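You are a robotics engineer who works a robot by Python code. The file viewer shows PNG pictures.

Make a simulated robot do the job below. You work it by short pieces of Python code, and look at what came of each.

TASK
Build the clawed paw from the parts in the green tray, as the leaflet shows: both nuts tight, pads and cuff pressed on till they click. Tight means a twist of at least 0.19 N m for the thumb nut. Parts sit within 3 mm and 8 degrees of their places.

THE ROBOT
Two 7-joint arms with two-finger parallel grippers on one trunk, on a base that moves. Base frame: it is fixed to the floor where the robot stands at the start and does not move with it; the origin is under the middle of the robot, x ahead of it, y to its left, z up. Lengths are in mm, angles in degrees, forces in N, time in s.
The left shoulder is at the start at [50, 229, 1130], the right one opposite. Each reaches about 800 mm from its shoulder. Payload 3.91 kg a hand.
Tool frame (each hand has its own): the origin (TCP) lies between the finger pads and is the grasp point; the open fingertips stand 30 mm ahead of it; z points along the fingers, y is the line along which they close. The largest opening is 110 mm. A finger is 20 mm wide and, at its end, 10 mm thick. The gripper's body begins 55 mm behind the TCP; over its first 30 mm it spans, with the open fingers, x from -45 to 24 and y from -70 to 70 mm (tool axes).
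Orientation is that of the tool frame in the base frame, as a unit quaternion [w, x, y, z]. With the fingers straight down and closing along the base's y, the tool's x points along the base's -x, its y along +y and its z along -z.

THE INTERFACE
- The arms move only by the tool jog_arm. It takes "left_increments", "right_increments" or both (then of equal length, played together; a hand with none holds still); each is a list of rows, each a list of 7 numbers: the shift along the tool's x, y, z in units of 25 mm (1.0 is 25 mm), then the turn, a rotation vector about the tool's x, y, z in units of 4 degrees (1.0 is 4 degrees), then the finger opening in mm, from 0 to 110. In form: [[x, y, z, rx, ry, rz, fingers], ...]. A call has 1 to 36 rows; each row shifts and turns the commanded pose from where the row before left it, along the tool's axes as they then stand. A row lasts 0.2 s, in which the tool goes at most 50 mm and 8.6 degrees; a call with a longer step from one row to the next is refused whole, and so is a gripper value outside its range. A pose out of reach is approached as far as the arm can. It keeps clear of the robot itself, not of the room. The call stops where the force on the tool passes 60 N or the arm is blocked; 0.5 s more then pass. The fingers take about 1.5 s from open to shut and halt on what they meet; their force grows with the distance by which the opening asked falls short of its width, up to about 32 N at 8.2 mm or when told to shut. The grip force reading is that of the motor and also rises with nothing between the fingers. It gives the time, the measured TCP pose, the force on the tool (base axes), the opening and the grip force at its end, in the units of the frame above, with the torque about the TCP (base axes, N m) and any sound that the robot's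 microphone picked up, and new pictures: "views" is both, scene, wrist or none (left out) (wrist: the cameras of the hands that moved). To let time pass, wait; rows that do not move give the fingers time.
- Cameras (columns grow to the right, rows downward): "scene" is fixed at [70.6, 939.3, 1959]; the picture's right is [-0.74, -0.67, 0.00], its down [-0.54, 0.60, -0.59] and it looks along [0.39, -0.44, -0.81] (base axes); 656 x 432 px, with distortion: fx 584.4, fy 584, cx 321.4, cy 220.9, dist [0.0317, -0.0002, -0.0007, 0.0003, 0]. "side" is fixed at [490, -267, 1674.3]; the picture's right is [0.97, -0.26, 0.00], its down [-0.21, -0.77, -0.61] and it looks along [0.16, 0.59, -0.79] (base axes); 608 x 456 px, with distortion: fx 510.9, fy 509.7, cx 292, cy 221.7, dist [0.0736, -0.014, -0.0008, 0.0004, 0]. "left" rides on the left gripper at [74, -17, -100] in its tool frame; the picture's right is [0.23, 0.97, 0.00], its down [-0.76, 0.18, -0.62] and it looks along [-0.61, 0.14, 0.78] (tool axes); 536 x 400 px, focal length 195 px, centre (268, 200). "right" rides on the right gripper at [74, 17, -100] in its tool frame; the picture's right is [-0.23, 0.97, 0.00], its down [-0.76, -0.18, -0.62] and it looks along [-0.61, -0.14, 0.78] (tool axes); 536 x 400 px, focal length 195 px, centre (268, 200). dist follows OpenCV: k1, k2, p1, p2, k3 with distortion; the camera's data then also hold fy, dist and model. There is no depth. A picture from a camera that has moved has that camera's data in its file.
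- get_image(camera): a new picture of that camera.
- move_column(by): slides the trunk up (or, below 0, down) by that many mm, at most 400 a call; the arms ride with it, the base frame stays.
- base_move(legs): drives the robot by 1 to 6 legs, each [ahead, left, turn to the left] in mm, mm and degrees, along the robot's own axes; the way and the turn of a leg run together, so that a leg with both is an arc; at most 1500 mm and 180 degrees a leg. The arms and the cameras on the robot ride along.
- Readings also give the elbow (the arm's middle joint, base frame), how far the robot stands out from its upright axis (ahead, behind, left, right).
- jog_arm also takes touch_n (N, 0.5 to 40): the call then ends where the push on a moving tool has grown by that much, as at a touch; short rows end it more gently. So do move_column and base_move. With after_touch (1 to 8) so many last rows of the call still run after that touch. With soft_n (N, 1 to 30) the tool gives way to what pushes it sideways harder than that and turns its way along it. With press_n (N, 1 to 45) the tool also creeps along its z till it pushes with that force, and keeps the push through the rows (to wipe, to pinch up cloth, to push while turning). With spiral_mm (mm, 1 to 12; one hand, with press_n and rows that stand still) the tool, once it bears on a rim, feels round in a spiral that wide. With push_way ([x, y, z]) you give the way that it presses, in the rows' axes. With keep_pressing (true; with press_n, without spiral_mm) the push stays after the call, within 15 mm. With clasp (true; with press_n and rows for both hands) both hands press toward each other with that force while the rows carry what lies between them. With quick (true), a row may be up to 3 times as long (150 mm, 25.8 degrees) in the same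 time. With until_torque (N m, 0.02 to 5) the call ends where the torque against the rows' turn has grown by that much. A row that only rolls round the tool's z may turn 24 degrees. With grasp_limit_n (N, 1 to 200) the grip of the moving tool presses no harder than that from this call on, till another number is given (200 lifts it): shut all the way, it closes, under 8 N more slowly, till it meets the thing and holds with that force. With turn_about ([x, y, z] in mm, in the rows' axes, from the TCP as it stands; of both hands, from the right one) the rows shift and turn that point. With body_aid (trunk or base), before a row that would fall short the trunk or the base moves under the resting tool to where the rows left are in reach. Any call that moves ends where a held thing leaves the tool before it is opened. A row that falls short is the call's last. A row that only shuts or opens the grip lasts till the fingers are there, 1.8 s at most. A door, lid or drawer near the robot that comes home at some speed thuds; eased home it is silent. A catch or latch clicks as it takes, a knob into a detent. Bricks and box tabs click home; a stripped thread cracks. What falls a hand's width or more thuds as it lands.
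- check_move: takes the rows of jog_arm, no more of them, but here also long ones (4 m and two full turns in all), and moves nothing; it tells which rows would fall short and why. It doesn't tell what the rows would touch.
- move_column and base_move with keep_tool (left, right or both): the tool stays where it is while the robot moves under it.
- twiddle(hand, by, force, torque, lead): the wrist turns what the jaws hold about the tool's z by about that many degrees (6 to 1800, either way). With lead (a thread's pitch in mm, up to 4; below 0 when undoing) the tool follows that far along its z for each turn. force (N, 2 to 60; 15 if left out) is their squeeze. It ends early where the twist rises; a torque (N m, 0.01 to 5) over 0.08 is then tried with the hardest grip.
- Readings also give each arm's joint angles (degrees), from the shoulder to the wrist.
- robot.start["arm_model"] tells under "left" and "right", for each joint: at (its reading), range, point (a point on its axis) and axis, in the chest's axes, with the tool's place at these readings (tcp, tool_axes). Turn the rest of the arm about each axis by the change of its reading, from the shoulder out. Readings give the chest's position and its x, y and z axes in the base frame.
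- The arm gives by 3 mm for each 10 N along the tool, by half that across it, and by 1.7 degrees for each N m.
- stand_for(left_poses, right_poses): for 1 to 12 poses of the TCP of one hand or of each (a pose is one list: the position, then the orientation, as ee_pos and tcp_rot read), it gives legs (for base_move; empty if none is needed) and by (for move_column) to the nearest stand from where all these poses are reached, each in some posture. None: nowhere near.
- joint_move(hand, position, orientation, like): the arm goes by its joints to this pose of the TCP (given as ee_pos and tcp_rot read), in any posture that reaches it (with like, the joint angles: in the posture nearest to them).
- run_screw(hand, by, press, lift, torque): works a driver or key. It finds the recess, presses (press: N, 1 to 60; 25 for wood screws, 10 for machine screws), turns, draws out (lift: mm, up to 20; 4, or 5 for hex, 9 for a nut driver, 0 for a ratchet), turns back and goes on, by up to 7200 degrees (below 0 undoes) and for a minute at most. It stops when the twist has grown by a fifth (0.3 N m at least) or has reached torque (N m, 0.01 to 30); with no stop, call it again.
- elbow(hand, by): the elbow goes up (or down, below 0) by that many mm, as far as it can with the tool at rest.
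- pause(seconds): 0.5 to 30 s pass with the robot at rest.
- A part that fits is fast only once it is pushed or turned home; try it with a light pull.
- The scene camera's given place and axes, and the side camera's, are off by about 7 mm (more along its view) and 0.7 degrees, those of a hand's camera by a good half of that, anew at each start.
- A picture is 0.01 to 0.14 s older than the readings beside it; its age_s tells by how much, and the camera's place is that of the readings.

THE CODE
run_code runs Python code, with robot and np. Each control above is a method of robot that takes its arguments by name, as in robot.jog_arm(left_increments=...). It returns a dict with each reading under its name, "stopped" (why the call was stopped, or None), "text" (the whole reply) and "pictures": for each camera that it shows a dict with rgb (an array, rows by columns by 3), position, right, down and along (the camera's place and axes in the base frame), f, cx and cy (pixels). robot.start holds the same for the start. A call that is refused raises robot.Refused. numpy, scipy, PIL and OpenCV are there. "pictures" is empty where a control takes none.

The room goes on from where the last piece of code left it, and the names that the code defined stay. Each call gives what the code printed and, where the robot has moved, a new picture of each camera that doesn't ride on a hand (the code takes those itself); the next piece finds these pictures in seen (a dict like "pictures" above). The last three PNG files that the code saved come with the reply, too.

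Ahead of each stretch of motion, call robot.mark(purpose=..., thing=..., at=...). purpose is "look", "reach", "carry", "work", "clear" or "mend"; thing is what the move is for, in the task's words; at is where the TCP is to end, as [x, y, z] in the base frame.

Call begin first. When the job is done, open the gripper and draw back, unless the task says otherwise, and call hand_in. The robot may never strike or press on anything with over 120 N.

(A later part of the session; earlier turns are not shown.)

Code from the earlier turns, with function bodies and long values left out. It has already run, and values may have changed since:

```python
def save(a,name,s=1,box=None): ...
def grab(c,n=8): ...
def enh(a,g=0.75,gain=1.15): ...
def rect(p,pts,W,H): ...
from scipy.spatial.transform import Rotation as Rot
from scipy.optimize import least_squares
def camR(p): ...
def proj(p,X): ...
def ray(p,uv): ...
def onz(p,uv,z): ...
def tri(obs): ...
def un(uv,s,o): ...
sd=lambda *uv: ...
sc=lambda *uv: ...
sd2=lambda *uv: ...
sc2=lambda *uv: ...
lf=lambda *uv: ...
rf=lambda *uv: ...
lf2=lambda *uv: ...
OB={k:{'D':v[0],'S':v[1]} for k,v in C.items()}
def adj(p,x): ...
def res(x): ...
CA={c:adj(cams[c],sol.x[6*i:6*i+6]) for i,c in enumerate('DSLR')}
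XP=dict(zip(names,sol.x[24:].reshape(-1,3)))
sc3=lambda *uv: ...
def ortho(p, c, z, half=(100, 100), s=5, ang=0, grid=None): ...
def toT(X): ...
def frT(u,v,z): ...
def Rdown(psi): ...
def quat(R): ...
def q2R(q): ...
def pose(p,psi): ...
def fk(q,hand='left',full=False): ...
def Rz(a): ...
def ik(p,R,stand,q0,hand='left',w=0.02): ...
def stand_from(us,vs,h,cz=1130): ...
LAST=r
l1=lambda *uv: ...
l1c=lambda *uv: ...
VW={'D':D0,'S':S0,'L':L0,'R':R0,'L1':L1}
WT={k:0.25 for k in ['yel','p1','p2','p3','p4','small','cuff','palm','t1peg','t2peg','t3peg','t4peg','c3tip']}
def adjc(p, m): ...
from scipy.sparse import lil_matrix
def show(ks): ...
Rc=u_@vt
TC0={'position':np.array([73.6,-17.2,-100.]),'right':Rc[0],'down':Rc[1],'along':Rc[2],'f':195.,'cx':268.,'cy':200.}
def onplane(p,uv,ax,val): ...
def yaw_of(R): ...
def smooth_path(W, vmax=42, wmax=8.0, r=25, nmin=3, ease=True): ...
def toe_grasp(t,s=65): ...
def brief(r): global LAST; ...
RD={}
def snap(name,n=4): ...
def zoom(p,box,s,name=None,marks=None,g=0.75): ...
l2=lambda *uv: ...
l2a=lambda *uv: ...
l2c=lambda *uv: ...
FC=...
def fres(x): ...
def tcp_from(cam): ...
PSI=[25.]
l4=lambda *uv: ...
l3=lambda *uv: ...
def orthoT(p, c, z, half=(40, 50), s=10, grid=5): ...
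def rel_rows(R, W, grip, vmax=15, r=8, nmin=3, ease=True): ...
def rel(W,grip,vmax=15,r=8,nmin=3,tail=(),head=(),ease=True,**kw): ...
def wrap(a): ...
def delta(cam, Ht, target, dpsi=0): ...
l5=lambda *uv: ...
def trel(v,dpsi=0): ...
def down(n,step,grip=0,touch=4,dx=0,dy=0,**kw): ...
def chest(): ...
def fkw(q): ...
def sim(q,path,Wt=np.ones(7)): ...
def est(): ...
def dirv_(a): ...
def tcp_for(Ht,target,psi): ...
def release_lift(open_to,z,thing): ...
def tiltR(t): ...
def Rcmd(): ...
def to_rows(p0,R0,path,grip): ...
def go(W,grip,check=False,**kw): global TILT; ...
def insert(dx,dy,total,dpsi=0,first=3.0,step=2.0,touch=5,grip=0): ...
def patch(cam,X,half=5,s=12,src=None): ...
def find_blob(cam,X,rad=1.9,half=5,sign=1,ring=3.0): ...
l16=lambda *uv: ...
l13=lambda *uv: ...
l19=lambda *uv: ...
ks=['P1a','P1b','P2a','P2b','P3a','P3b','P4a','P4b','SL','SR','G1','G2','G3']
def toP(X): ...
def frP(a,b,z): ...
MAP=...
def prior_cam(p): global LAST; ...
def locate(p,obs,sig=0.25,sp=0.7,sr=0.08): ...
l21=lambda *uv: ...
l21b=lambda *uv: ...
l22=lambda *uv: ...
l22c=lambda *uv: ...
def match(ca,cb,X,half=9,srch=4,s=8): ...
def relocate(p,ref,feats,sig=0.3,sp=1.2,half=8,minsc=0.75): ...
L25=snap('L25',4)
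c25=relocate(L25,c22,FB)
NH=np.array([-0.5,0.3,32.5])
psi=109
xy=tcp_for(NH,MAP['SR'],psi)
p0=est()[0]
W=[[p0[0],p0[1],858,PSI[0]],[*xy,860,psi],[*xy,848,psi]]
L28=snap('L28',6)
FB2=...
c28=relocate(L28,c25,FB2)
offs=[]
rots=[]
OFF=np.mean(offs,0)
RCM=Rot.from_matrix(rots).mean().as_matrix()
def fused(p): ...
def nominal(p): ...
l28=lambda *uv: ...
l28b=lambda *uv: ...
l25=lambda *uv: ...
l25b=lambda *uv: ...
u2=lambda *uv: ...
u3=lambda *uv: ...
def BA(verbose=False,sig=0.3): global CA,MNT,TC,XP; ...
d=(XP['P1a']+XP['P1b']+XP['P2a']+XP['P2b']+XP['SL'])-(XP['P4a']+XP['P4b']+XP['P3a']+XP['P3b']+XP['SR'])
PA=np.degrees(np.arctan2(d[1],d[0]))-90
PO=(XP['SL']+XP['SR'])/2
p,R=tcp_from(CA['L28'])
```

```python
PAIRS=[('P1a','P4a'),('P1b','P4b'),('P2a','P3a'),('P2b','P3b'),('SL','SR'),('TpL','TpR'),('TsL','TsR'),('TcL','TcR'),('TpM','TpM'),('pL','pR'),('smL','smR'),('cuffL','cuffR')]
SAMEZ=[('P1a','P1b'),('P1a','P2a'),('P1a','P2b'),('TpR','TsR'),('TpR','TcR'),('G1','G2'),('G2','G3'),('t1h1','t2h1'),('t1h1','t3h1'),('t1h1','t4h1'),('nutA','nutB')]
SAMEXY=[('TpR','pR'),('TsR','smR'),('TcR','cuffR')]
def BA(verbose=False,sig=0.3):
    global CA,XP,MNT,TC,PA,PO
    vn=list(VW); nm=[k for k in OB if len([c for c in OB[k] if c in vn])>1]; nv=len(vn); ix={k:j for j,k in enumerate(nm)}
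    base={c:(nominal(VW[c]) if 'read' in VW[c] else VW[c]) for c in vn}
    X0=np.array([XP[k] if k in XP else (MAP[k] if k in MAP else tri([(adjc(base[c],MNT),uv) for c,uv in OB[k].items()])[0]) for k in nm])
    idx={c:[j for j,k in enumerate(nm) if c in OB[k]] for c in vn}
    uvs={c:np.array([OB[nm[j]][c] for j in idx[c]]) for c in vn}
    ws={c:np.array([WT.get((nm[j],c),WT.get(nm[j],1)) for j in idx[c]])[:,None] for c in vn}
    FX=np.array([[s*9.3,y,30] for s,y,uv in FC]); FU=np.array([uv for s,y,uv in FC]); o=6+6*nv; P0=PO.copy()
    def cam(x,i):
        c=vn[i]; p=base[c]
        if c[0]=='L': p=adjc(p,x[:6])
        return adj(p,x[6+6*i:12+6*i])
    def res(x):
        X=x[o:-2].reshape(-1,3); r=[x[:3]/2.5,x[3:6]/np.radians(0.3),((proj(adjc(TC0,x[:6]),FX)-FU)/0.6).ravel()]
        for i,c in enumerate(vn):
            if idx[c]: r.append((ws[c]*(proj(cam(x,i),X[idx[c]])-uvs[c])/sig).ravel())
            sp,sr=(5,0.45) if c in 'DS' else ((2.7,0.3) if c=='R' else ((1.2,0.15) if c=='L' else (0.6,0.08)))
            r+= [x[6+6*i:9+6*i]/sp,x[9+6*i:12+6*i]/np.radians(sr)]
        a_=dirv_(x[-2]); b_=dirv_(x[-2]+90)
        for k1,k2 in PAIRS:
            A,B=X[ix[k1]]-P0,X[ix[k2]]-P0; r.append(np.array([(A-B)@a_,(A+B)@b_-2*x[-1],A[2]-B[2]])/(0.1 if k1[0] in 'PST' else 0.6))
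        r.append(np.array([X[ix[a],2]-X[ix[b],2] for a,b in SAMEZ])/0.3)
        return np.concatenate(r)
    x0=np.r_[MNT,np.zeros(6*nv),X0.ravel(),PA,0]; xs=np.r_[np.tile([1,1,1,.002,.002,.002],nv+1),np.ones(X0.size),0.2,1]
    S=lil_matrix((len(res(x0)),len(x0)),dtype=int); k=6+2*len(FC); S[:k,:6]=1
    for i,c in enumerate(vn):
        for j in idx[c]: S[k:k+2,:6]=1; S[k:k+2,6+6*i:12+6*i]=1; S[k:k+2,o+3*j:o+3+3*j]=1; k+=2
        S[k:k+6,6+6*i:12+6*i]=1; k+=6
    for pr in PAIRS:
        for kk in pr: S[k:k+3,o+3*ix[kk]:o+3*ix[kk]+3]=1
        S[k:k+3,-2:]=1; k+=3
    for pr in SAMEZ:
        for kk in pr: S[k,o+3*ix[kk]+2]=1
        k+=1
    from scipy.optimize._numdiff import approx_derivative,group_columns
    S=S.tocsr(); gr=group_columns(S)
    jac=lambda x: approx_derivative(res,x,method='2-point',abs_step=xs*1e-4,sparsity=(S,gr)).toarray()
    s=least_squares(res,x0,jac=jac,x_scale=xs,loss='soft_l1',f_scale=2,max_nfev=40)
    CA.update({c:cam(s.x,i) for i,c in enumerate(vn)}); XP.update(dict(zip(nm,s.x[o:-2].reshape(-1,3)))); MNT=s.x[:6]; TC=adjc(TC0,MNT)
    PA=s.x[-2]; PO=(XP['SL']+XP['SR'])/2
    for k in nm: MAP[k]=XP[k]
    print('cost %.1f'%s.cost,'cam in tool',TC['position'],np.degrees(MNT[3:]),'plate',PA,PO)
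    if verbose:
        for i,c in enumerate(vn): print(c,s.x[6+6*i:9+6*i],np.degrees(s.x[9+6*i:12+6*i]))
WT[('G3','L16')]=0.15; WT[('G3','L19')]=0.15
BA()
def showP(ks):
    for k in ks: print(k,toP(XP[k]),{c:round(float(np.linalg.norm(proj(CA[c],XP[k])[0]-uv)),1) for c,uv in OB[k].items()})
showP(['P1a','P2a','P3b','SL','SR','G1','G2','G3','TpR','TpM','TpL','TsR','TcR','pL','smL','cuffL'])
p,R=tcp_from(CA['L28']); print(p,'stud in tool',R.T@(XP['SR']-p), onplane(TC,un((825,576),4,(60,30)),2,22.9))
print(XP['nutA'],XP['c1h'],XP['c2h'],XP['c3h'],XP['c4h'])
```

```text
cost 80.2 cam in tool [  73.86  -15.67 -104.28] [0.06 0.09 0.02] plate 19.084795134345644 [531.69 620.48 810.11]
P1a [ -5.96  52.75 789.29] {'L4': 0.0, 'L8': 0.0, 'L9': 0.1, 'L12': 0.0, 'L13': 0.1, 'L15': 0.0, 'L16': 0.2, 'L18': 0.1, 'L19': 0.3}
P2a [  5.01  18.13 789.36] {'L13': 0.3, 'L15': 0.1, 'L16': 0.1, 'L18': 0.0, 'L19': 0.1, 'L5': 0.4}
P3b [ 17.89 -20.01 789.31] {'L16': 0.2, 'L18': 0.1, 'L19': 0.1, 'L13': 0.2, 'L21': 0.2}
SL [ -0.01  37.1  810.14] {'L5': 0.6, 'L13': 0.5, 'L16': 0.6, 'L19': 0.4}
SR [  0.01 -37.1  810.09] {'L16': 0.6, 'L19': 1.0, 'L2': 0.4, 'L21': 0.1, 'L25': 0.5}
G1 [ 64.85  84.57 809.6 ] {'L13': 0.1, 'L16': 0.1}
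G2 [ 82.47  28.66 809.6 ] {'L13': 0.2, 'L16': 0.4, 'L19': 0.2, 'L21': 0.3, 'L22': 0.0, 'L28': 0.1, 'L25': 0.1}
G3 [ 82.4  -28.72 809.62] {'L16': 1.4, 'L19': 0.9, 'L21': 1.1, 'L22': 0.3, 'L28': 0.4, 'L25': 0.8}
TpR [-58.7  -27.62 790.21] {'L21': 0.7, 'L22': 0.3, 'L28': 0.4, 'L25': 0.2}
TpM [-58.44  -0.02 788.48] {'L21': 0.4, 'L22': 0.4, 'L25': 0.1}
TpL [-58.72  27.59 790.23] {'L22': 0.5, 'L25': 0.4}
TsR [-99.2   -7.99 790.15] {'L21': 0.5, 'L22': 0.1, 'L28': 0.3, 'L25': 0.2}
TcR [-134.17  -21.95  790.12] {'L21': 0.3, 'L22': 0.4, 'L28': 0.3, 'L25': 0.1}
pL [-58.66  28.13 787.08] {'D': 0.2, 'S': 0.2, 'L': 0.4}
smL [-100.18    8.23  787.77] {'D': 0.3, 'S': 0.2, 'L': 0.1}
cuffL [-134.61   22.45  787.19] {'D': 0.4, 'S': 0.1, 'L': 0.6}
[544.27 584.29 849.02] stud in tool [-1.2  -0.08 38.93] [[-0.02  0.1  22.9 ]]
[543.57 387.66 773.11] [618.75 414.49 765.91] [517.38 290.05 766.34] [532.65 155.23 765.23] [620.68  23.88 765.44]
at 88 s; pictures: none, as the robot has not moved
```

```python
def prior_cam(p): return adjc(nominal(p),MNT)
r=insert(-1.2,-0.2,14,step=1.5,touch=4)
L29=snap('L29',4)
c29=relocate(L29,CA['L28'],FB2+[frP(66,-84,802),frP(55,-90,797)]); p,R=tcp_from(c29); print(p,yaw_of(R),np.degrees(R[:2,2]),'stud in tool',R.T@(MAP['SR']-p))
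save(orthoT(L29,(0,0),22.9,(35,30),16,2.5),'a.png')
```

```text
t 89.7 p [543.6, 587.3, 842.2] psi 108.81 tilt [-0.29 -0.21] F [-0.9, -2.1, -0.4] T [-0.04, 0.03, 0.03] w 24.5 gf 31.4 q [21.6, 119.8, -74.8, 104.8, 115.9, -39.4, 96.3] el [355.4, 528.4, 1259.4] cz 1130.3 | stop: stopped in row 7 (left hand): the force on the tool changed by as much as was asked; the commanded pose now lies on the row's line, as far along as the tool got | left joints allow a turn about the tool's z of: [270.0, -110.0] / stopped in row 7 (left hand): the force on the tool changed by as much as was asked; the commanded pose now lies on the row's line, as far along as the tool got
L29 cam in tool [  72.96  -15.81 -100.76]
shift [ 0.12 -1.21 -1.42] [ 0.03 -0.15 -0.02] {'_0': 0.19, '_1': 1.01, '_2': 1.73, '_3': 0.3, '_4': 0.22, '_5': 0.03, '_6': 0.52, '_7': 0.17, '_8': 0.11, '_10': 0.46, '_11': 0.32, '_12': 0.28, '_13': 0.65, '_14': 0.02, '_15': 0.46}
[543.25 586.2  840.82] 108.77008343717526 [-0.17 -0.18] stud in tool [ 0.87 -0.42 30.73]
at 90 s; pictures: scene, side, a.png
```

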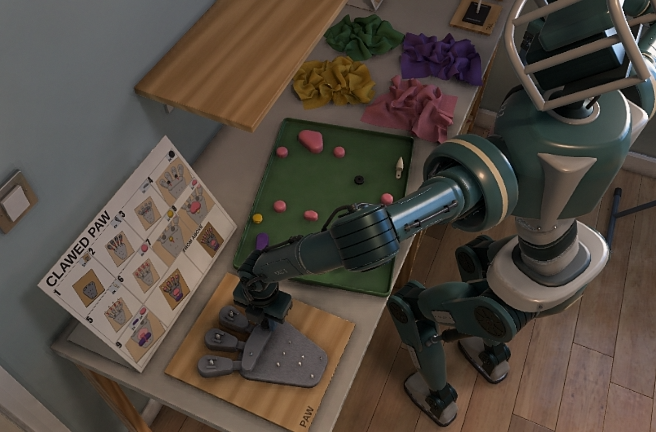

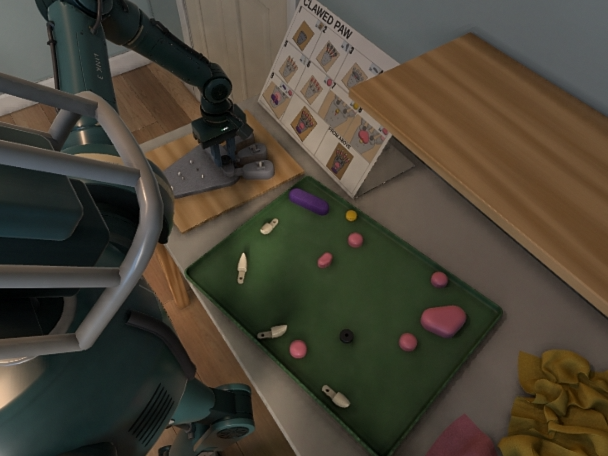

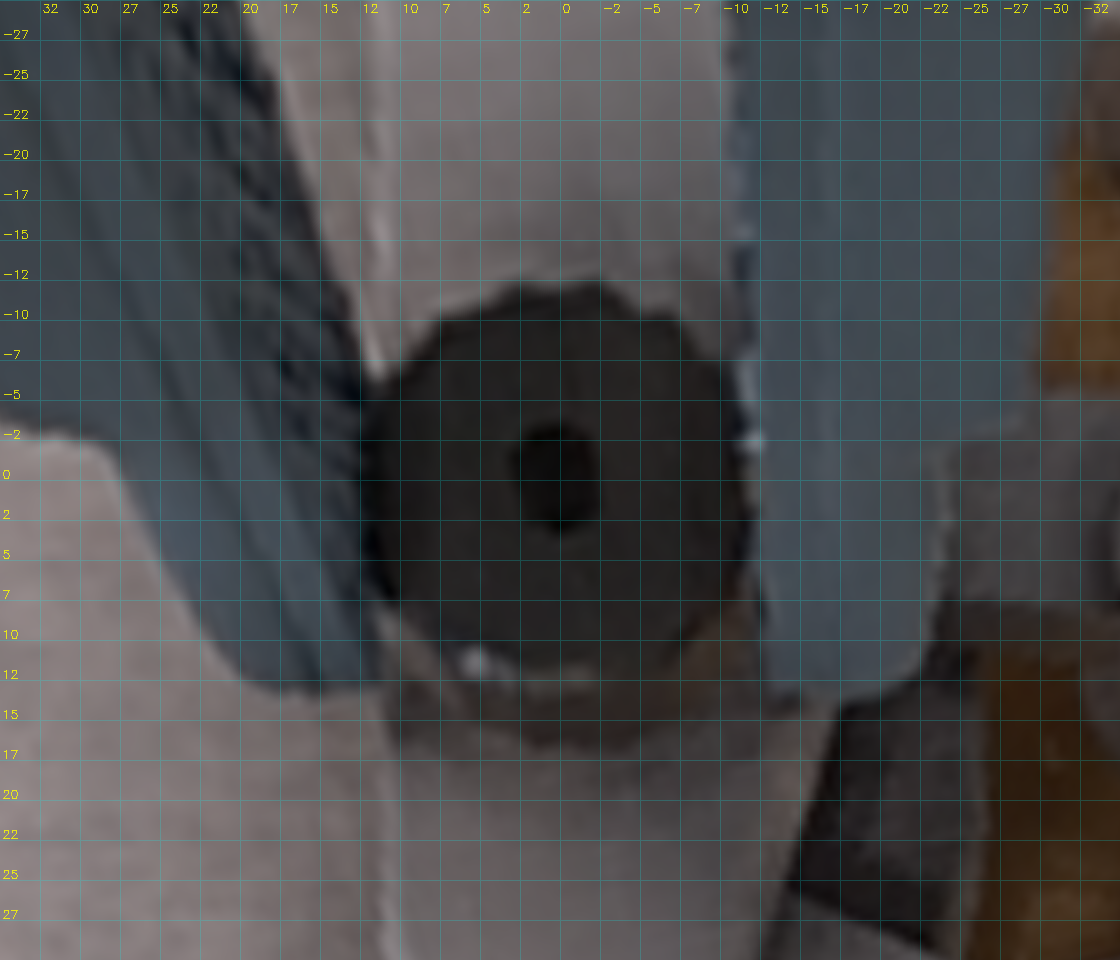

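```python
robot.mark(purpose='work',thing='first thumb nut',at=[543.7,585.5,834])
rows=[[0.3/25,-0.1/25,0,0,0,0,0]]*2+[[0,0,0,0,0,0,0]]*4
r=brief(robot.jog_arm(left_increments=rows,press_n=5,views='none'))
L30=snap('L30',4); FB3=FB2+[frP(66,-84,802),frP(55,-90,797)]
c30=relocate(L30,CA['L28'],FB3); p,R=tcp_from(c30); print(p,yaw_of(R),np.degrees(R[:2,2]),'stud in tool',R.T@(MAP['SR']-p))
save(orthoT(L30,(0,0),22.9,(35,30),16,2.5),'a.png')
```

```text
t 91.1 p [543.3, 585.8, 840.1] psi 108.80 tilt [-0.32 -0.05] F [-2.6, 0.3, 3.9] T [-0.05, 0.08, 0.02] w 24.5 gf 31.7 q [21.4, 119.6, -74.7, 104.8, 115.5, -39.1, 96.7] el [358.0, 526.8, 1261.3] cz 1130.3 | stop: None | left joints allow a turn about the tool's z of: [270.0, -110.0]
L30 cam in tool [  74.05  -17.39 -101.57]
shift [-0.08  0.48  0.23] [ 0.07 -0.13  0.02] {'_0': 0.39, '_1': 1.01, '_2': 1.55, '_3': 0.18, '_4': 0.2, '_5': 0.03, '_6': 0.36, '_7': 0.45, '_8': 0.19, '_9': 0.22, '_10': 0.24, '_11': 0.44, '_12': 0.13, '_13': 0.25, '_14': 0.22, '_15': 0.21}
[543.66 586.23 840.84] 108.76892163654688 [-0.16  0.07] stud in tool [ 0.89  0.03 30.75]
at 91 s; pictures: scene, side, a.png
```

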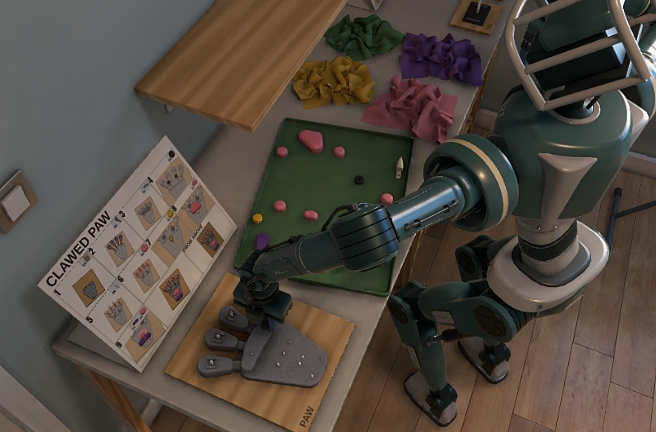

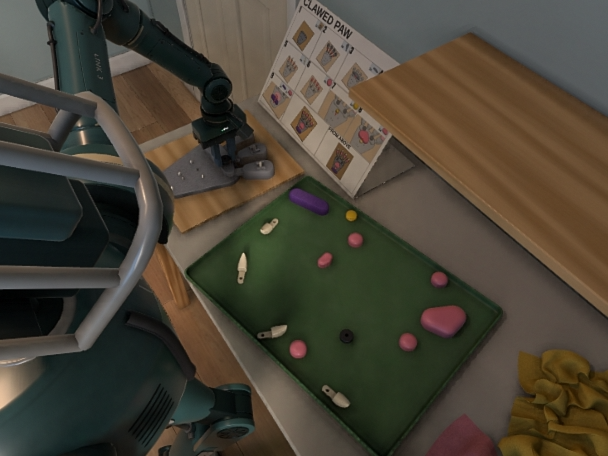

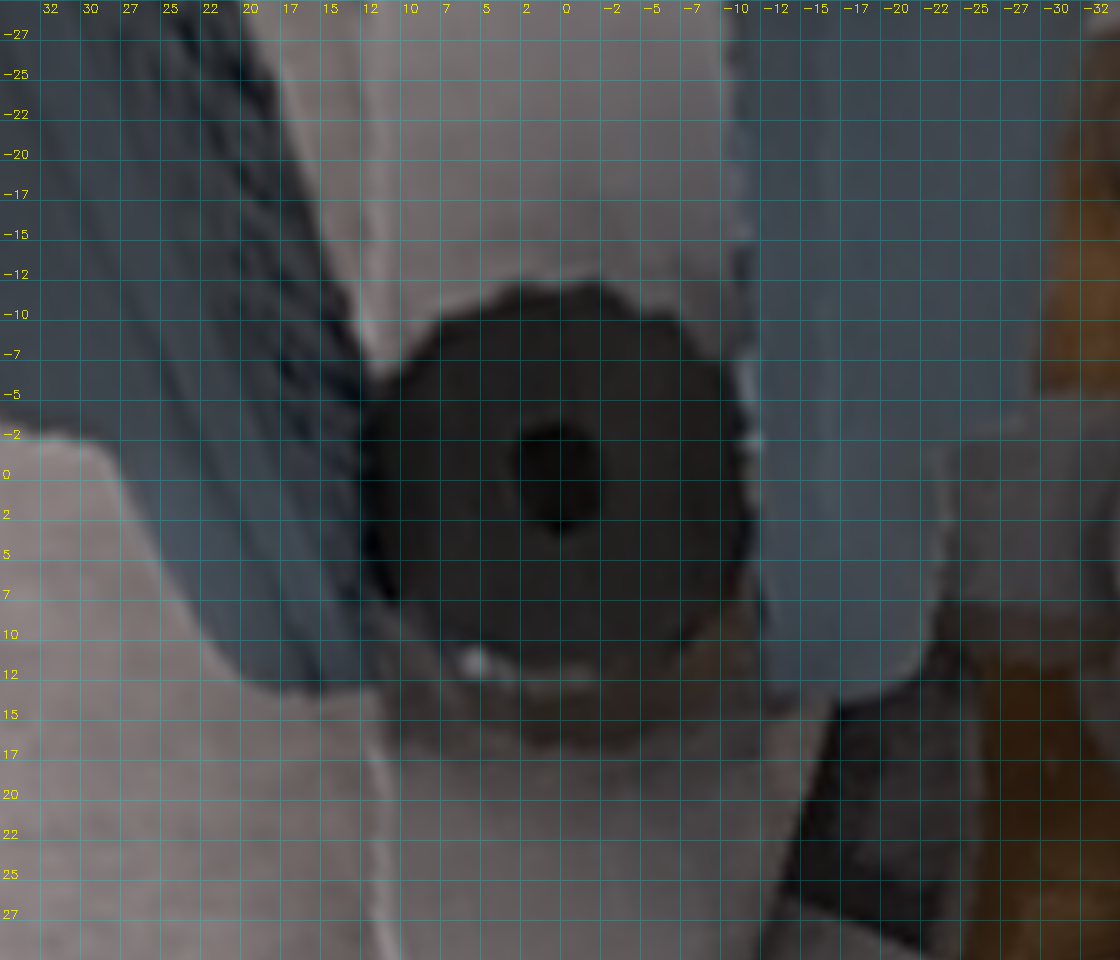

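```python
rows=[[0,0,0,0,0,a/4,0] for a in [8,16]+[22]*9+[12,6]]
r=brief(robot.jog_arm(left_increments=rows,press_n=4,until_torque=0.15,views='none'))
PSI[0]-=240
L31=snap('L31',4); print(est()[0],fused(L31)[0])
save(enh(L31['rgb']),'b.png',2.5); save(orthoT(L31,(0,0),22.9,(35,30),16,2.5),'a.png')
```

```text
t 94.3 p [543.3, 584.3, 839.3] psi -130.97 tilt [-0.15  0.06] F [-4.0, -3.8, 3.8] T [-0.14, 0.18, 0.0] w 24.3 gf 32.4 q [47.3, 117.7, -87.7, 105.1, 101.6, -51.0, -136.9] el [313.9, 540.8, 1214.6] cz 1130.3 | stop: None | left joints allow a turn about the tool's z of: [30.0, -350.0]
L31 cam in tool [  73.53  -18.12 -100.63]
[543.02 584.63 839.01] [542.94 584.59 839.35]
at 94 s; pictures: scene, side, b.png, a.png
```

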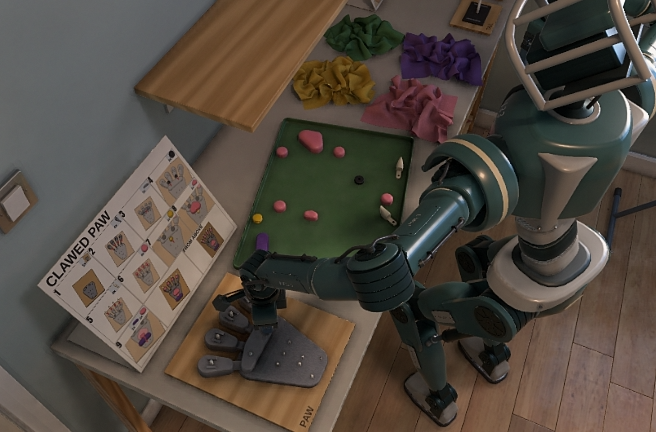

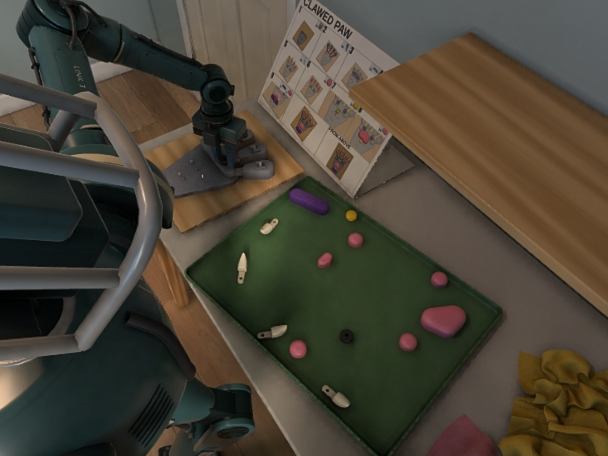

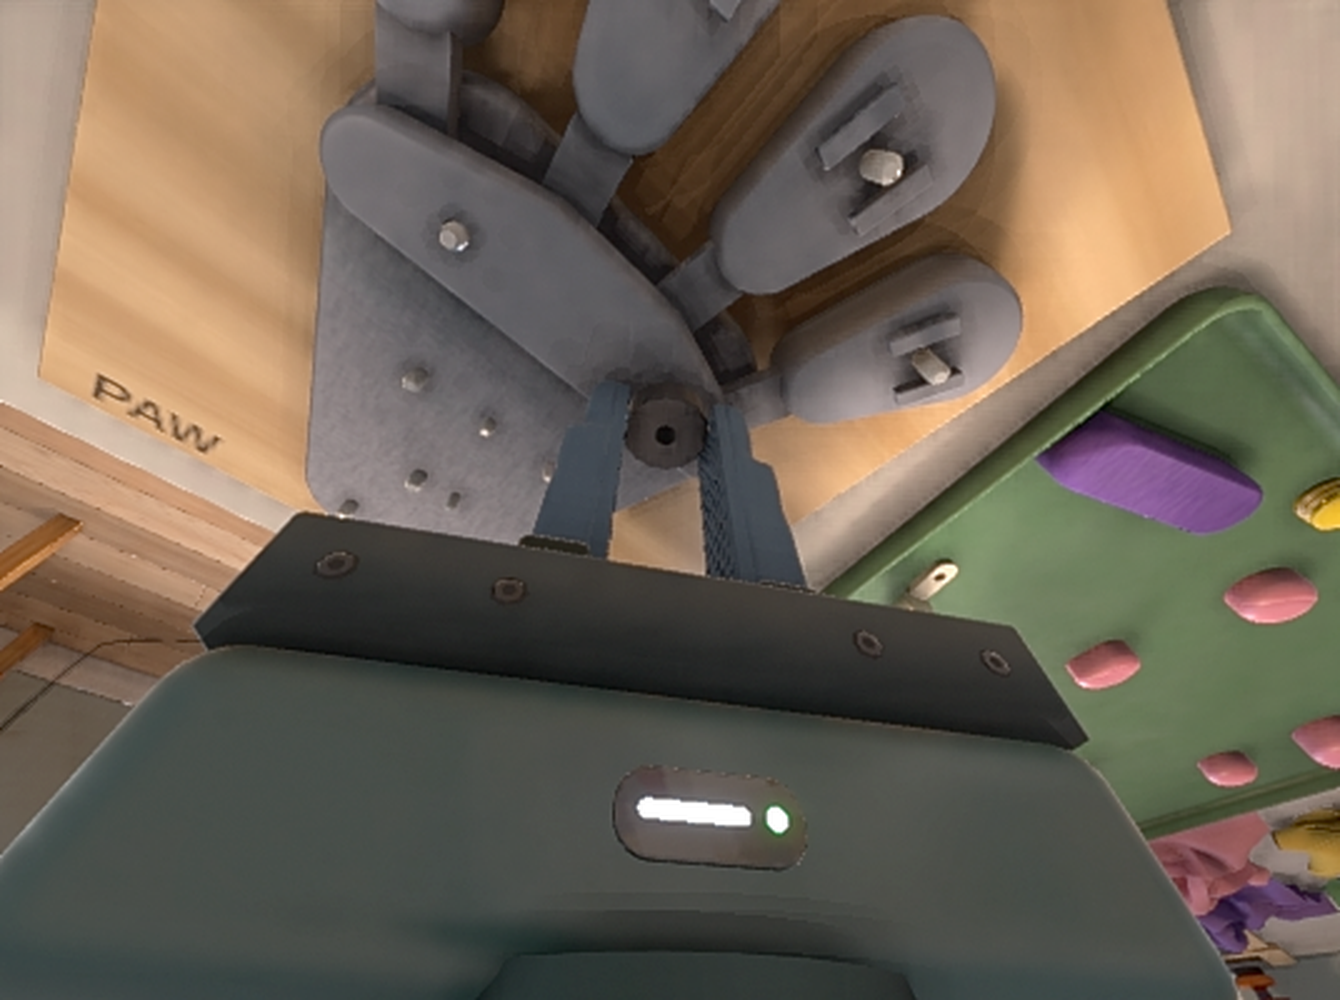

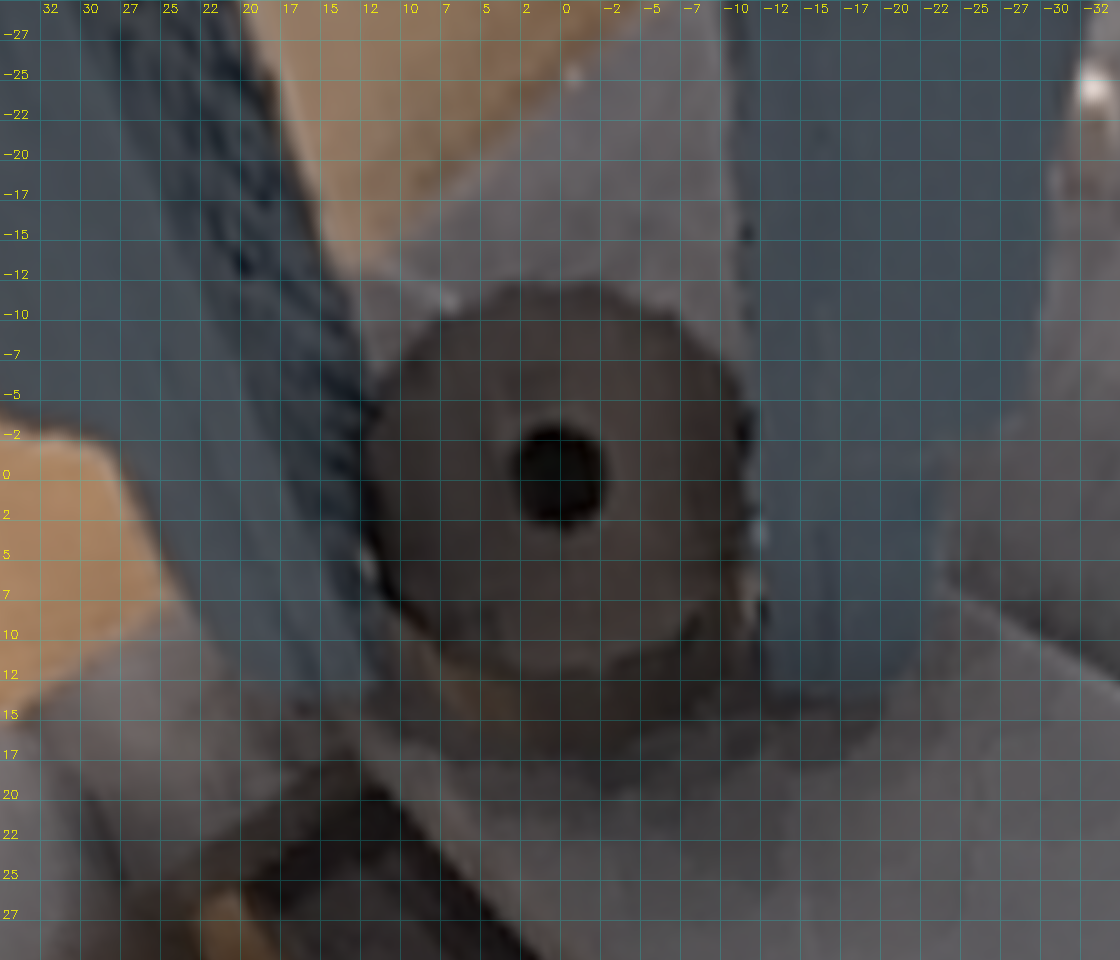

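```python
r=rel([[-0.6,-0.5,0.6,0]],0,nmin=1,ease=False)
r=brief(robot.twiddle(hand='left',by=1800,force=15,torque=0.26,lead=1.0))
L32=snap('L32',4); print(est()[0],fused(L32)[0])
save(enh(L32['rgb']),'b.png',2.5); save(orthoT(L32,(0,0),22.9,(35,30),16,2.5),'a.png')
```

```text
t 94.5 p [543.3, 584.3, 839.3] psi -130.97 tilt [-0.15  0.06] F [-3.2, -2.8, 4.6] T [-0.13, 0.19, 0.06] w 24.3 gf 32.2 q [47.3, 117.7, -87.7, 105.2, 101.6, -51.0, -136.9] el [313.9, 540.8, 1214.6] cz 1130.3 | stop: None | left joints allow a turn about the tool's z of: [30.0, -350.0]
t 162.4 p [542.5, 584.3, 835.3] psi -142.08 tilt [0.07 0.15] F [0.4, 0.1, 0.1] T [-0.02, -0.03, -0.02] w 38.9 gf 0.1 q [44.8, 117.3, -86.9, 104.9, 102.3, -49.1, -147.9] el [317.4, 539.9, 1217.2] cz 1130.3 | stop: None | fingers rolled: 1090.0 / strokes: 7
L32 cam in tool [  75.48  -16.95 -100.39]
[543.   584.7  835.08] [543.28 584.76 835.27]
at 162 s; pictures: scene, side, b.png, a.png
```

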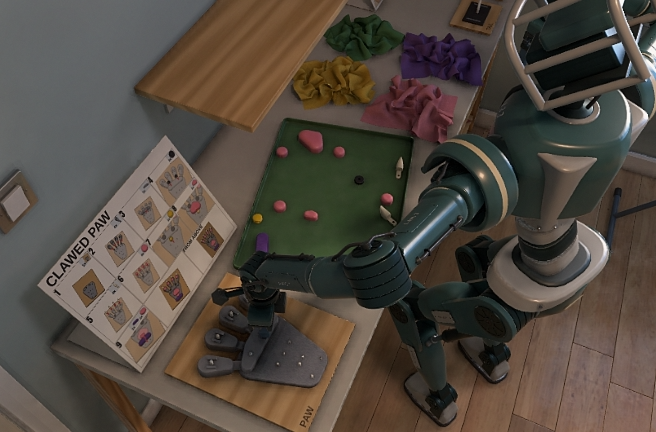

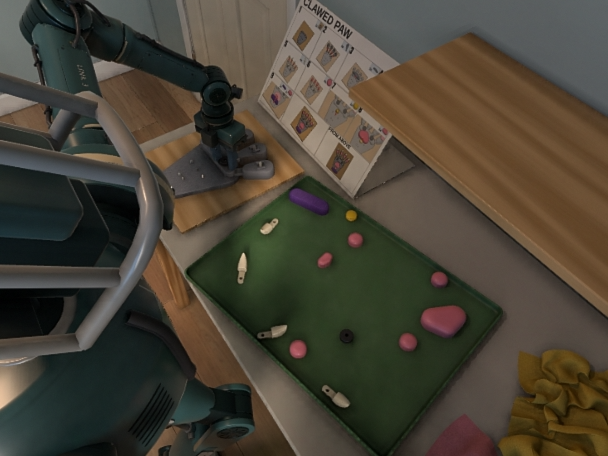

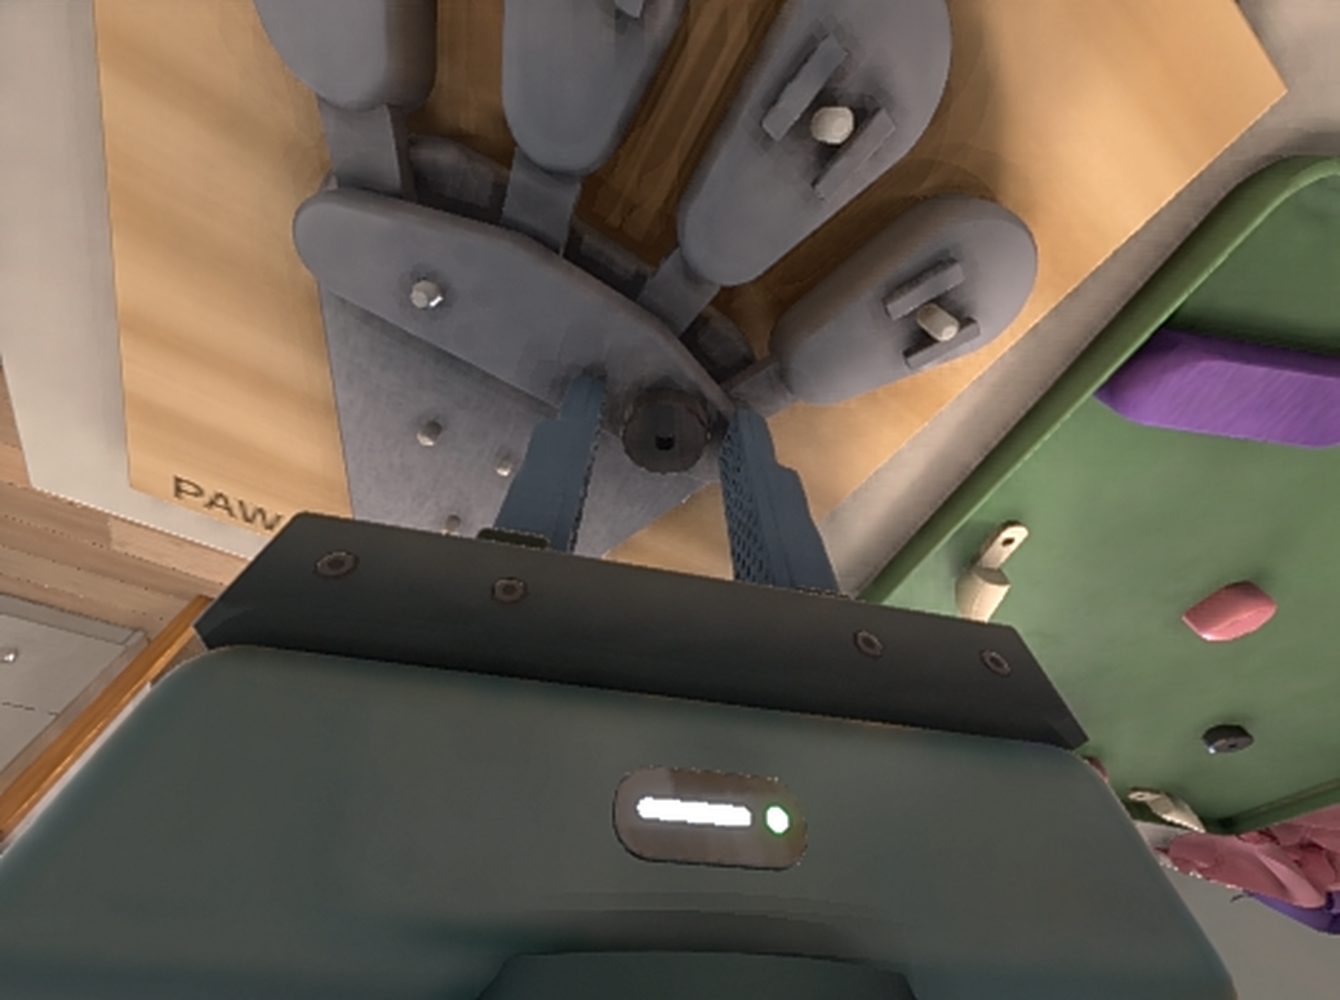

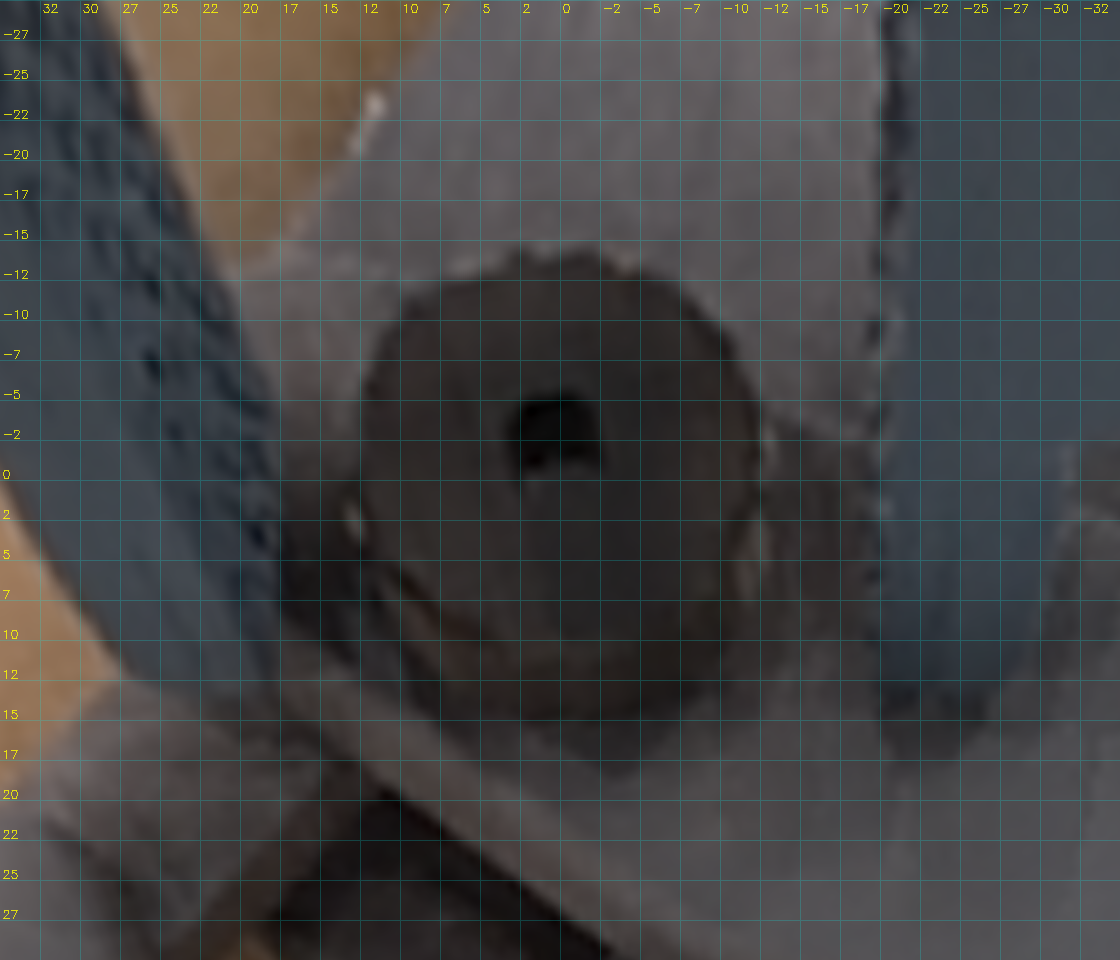

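```python
print(LAST['text'])
print({k:v for k,v in LAST.items() if k not in robot.start})
a=zoom(L31,(150,30,410,210),5); b=zoom(L32,(150,30,410,210),5)
save(a,'a.png'); save(b,'b.png')
save(np.hstack([zoom(L31,(240,145,295,200),14,g=0.5),zoom(L32,(240,145,295,200),14,g=0.5)]),'c.png')
```

```text
time_s: 162.4
left_ee_pos: [542.5, 584.3, 835.3]
left_tcp_rot: [-0.001, 0.946, 0.325, 0.001]
left_contact_force: [0.4, 0.1, 0.1]
left_mean force: [0.13, 0.18, 0.0]
left_ft_torque: [-0.02, -0.03, -0.02]
left_grip_width: 38.9
left_grip_force: 0.1
left_joint angles: [44.8, 117.3, -86.9, 104.9, 102.3, -49.1, -147.9]
left_elbow: [317.4, 539.9, 1217.2]
right_ee_pos: [492.4, -318.6, 1042.4]
right_tcp_rot: [-0.001, 0.09, 0.996, 0.0]
right_contact_force: [-0.1, -0.4, -0.5]
right_mean force: [0.27, 0.16, 0.04]
right_ft_torque: [-0.01, -0.01, 0.01]
right_grip_width: 110.1
right_grip_force: 0.0
right_joint angles: [91.1, 79.8, -66.8, 135.0, -72.1, 106.8, -122.1]
right_elbow: [286.8, -516.3, 1140.2]
trunk travel left (down, up): [-350.0, 153.0]
robot x, y, heading: [259.2, 31.0, -10.2]
stands out: [337.0, 295.0, 690.0, 595.0]
chest position: [261.7, 29.4, 1130.3]
chest axes: [[0.9836, -0.1806, 0.0], [0.1806, 0.9836, 0.0], [0.0, 0.0, 1.0]]
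fingers rolled: 1090.0
strokes: 7
{'left_mean force': [0.13, 0.18, 0.0], 'right_mean force': [0.27, 0.16, 0.04], 'fingers rolled': 1090.0, 'strokes': 7}
at 162 s; pictures: a.png, b.png, c.png
```

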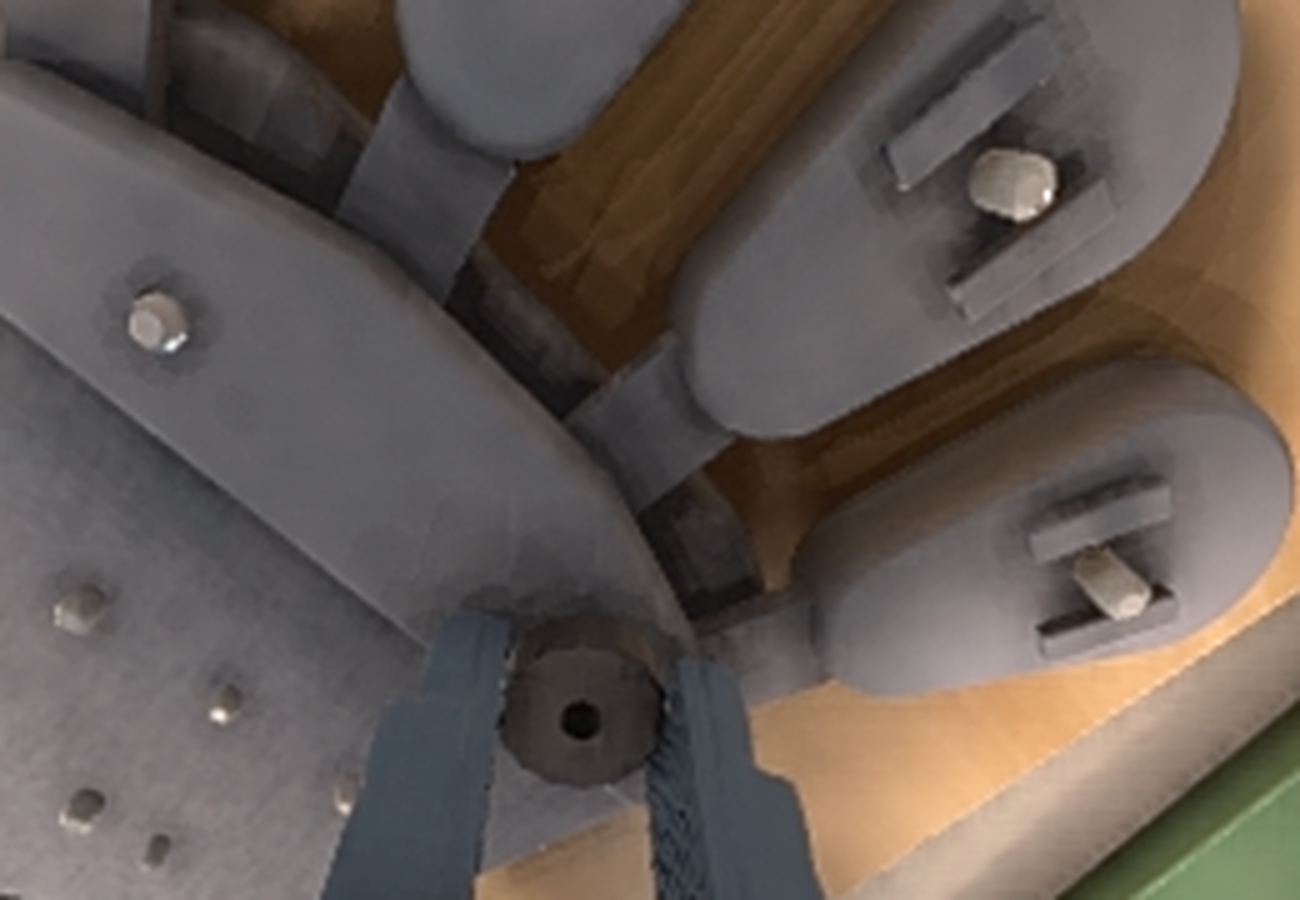

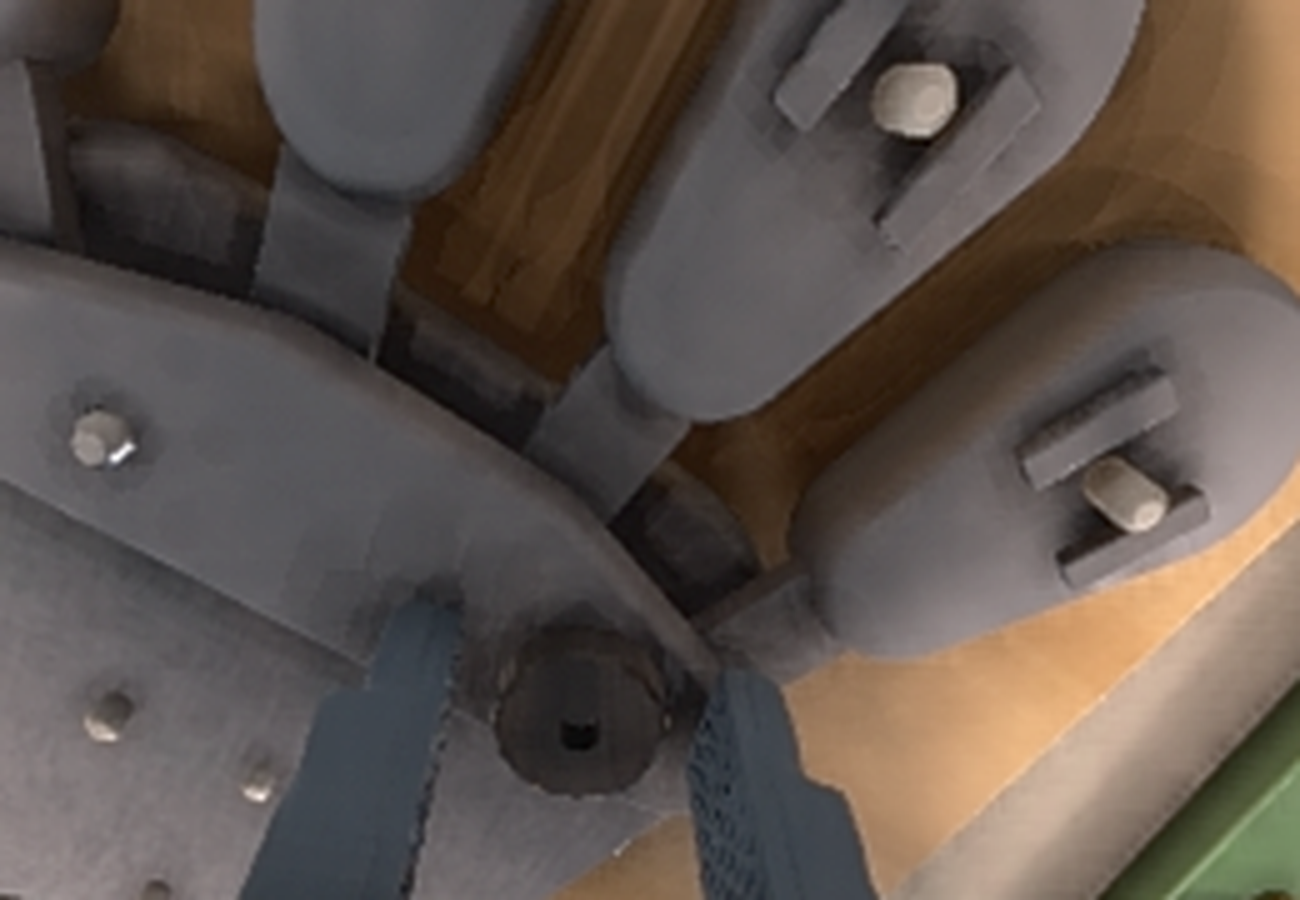

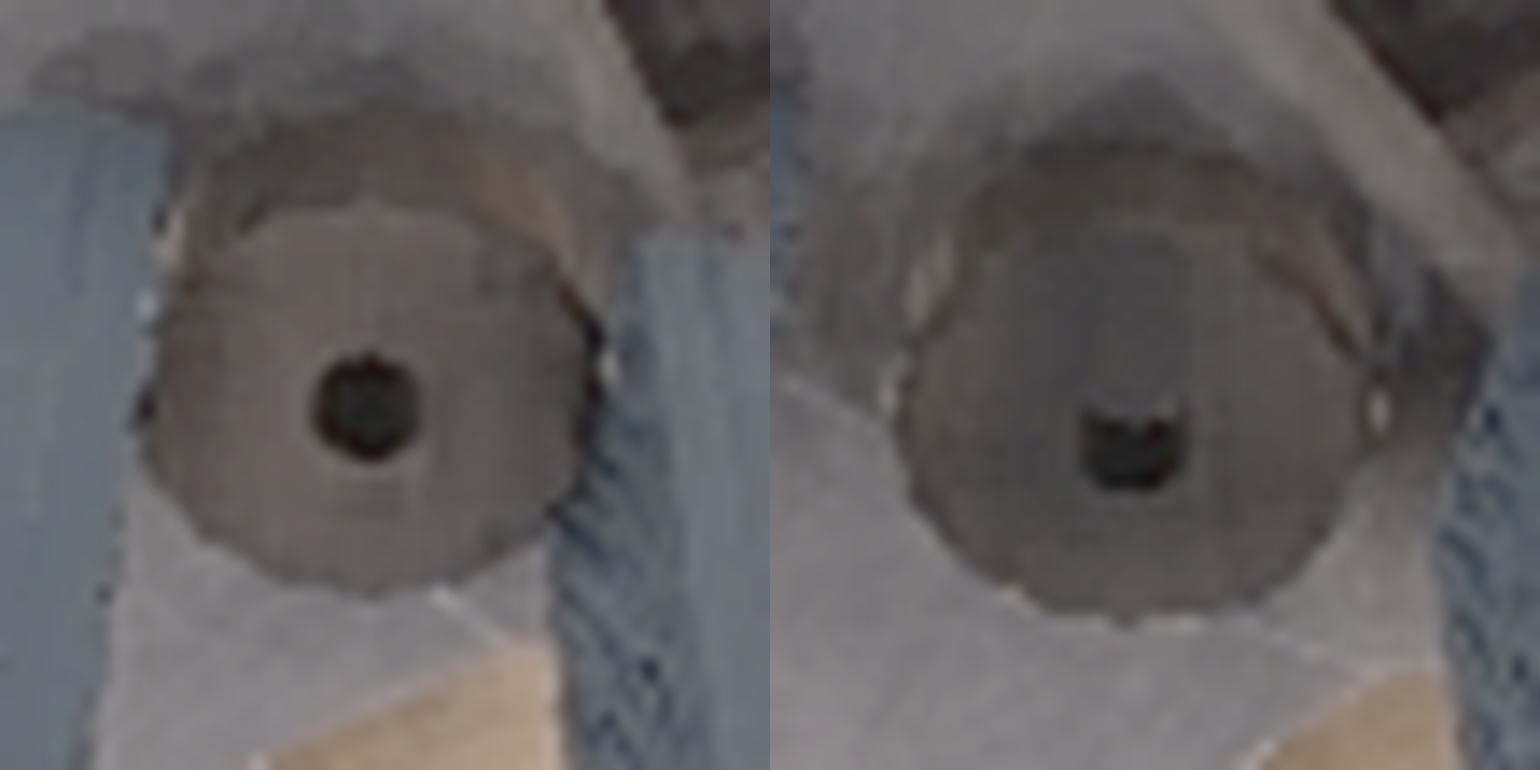

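```python
z5=lambda *uv: un(uv,5,(150,30))
o31={'SL':z5(148,328),'G3':z5(1030,190),'G4':z5(1128,603),'TpL':z5(72,618),'TpM':z5(222,712),'TsL':z5(75,817)}
o32={'SL':z5(88,446),'G3':z5(928,103),'G4':z5(1147,516),'TpL':z5(101,728),'TpM':z5(255,791)}
for v,o in [('L31',o31),('L32',o32)]:
    VW[v]=RD[v]
    for k,uv in o.items(): OB[k][v]=uv
MAP['G4']=frP(66,-84,809.6); WT['G4']=0.5
BA(); showP(['SL','SR','G3','G4','TpL','TpM'])
def axis_z(c,uv,xy):
    d=ray(c,uv)[0]; t=((np.array(xy[:2])-c['position'][:2])@d[:2])/(d[:2]@d[:2]); X=c['position']+t*d; return X[2],np.linalg.norm(X[:2]-xy[:2])
for v,uv in [('L31',un((367,408),14,(240,145))),('L32',un((1132-770,441),14,(240,145)))]:
    p,R=tcp_from(CA[v]); print(v,p,'stud in tool',R.T@(XP['SR']-p),'nut top',axis_z(CA[v],uv,XP['SR']))
```

```text
cost 98.3 cam in tool [  74.2   -15.74 -104.35] [-0.03  0.07 -0.01] plate 19.0362017095088 [531.62 620.22 810.4 ]
SL [ -0.03  36.98 810.44] {'L5': 0.6, 'L13': 0.4, 'L16': 0.6, 'L19': 0.4, 'L31': 0.4, 'L32': 0.3}
SR [  0.03 -36.98 810.37] {'L16': 0.6, 'L19': 0.9, 'L2': 0.3, 'L21': 0.1, 'L25': 0.8}
G3 [ 82.   -29.02 810.53] {'L16': 1.0, 'L19': 1.0, 'L21': 0.8, 'L22': 0.5, 'L28': 0.4, 'L25': 1.1, 'L31': 1.0, 'L32': 0.1}
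G4 [ 65.6  -84.33 811.01] {'L28': 0.6, 'L31': 0.6, 'L32': 0.1}
TpL [-58.56  27.85 790.18] {'L22': 0.5, 'L25': 0.6, 'L31': 1.0, 'L32': 0.4}
TpM [-58.36   0.01 788.37] {'L21': 0.3, 'L22': 0.5, 'L25': 0.2, 'L31': 0.4, 'L32': 0.1}
L31 [542.89 584.75 840.41] stud in tool [ 1.    0.36 30.03] nut top (np.float64(819.1953833085985), np.float64(0.5016770291013543))
L32 [543.61 585.45 835.36] stud in tool [-0.06  0.25 24.98] nut top (np.float64(815.8771770506886), np.float64(0.42610100539517554))
at 162 s; pictures: none, as the robot has not moved
```

```python
r=brief(robot.twiddle(hand='left',by=1800,force=15,torque=0.26,lead=0.35))
L33=snap('L33',4); print(est()[0],fused(L33)[0])
save(enh(L33['rgb']),'b.png',2.5); save(np.hstack([zoom(L32,(240,145,295,200),14,g=0.5),zoom(L33,(240,145,295,200),14,g=0.5)]),'c.png')
```

```text
t 194.2 p [542.4, 584.3, 835.2] psi 14.59 tilt [ 0.13 -0.1 ] F [-0.5, 0.5, 0.7] T [0.02, -0.01, -0.02] w 38.4 gf 0.1 q [27.9, 118.4, -78.4, 104.9, 110.9, -41.1, 5.1] el [345.7, 533.8, 1246.7] cz 1130.3 | stop: the twist at the wrist rose to the torque asked for | fingers rolled: 183.0 / strokes: 4 / stopped: the twist at the wrist rose to the torque asked for
L33 cam in tool [  74.39  -15.95 -100.79]
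[542.85 584.73 835.05] [541.78 584.86 835.31]
at 194 s; pictures: scene, side, b.png, c.png
```

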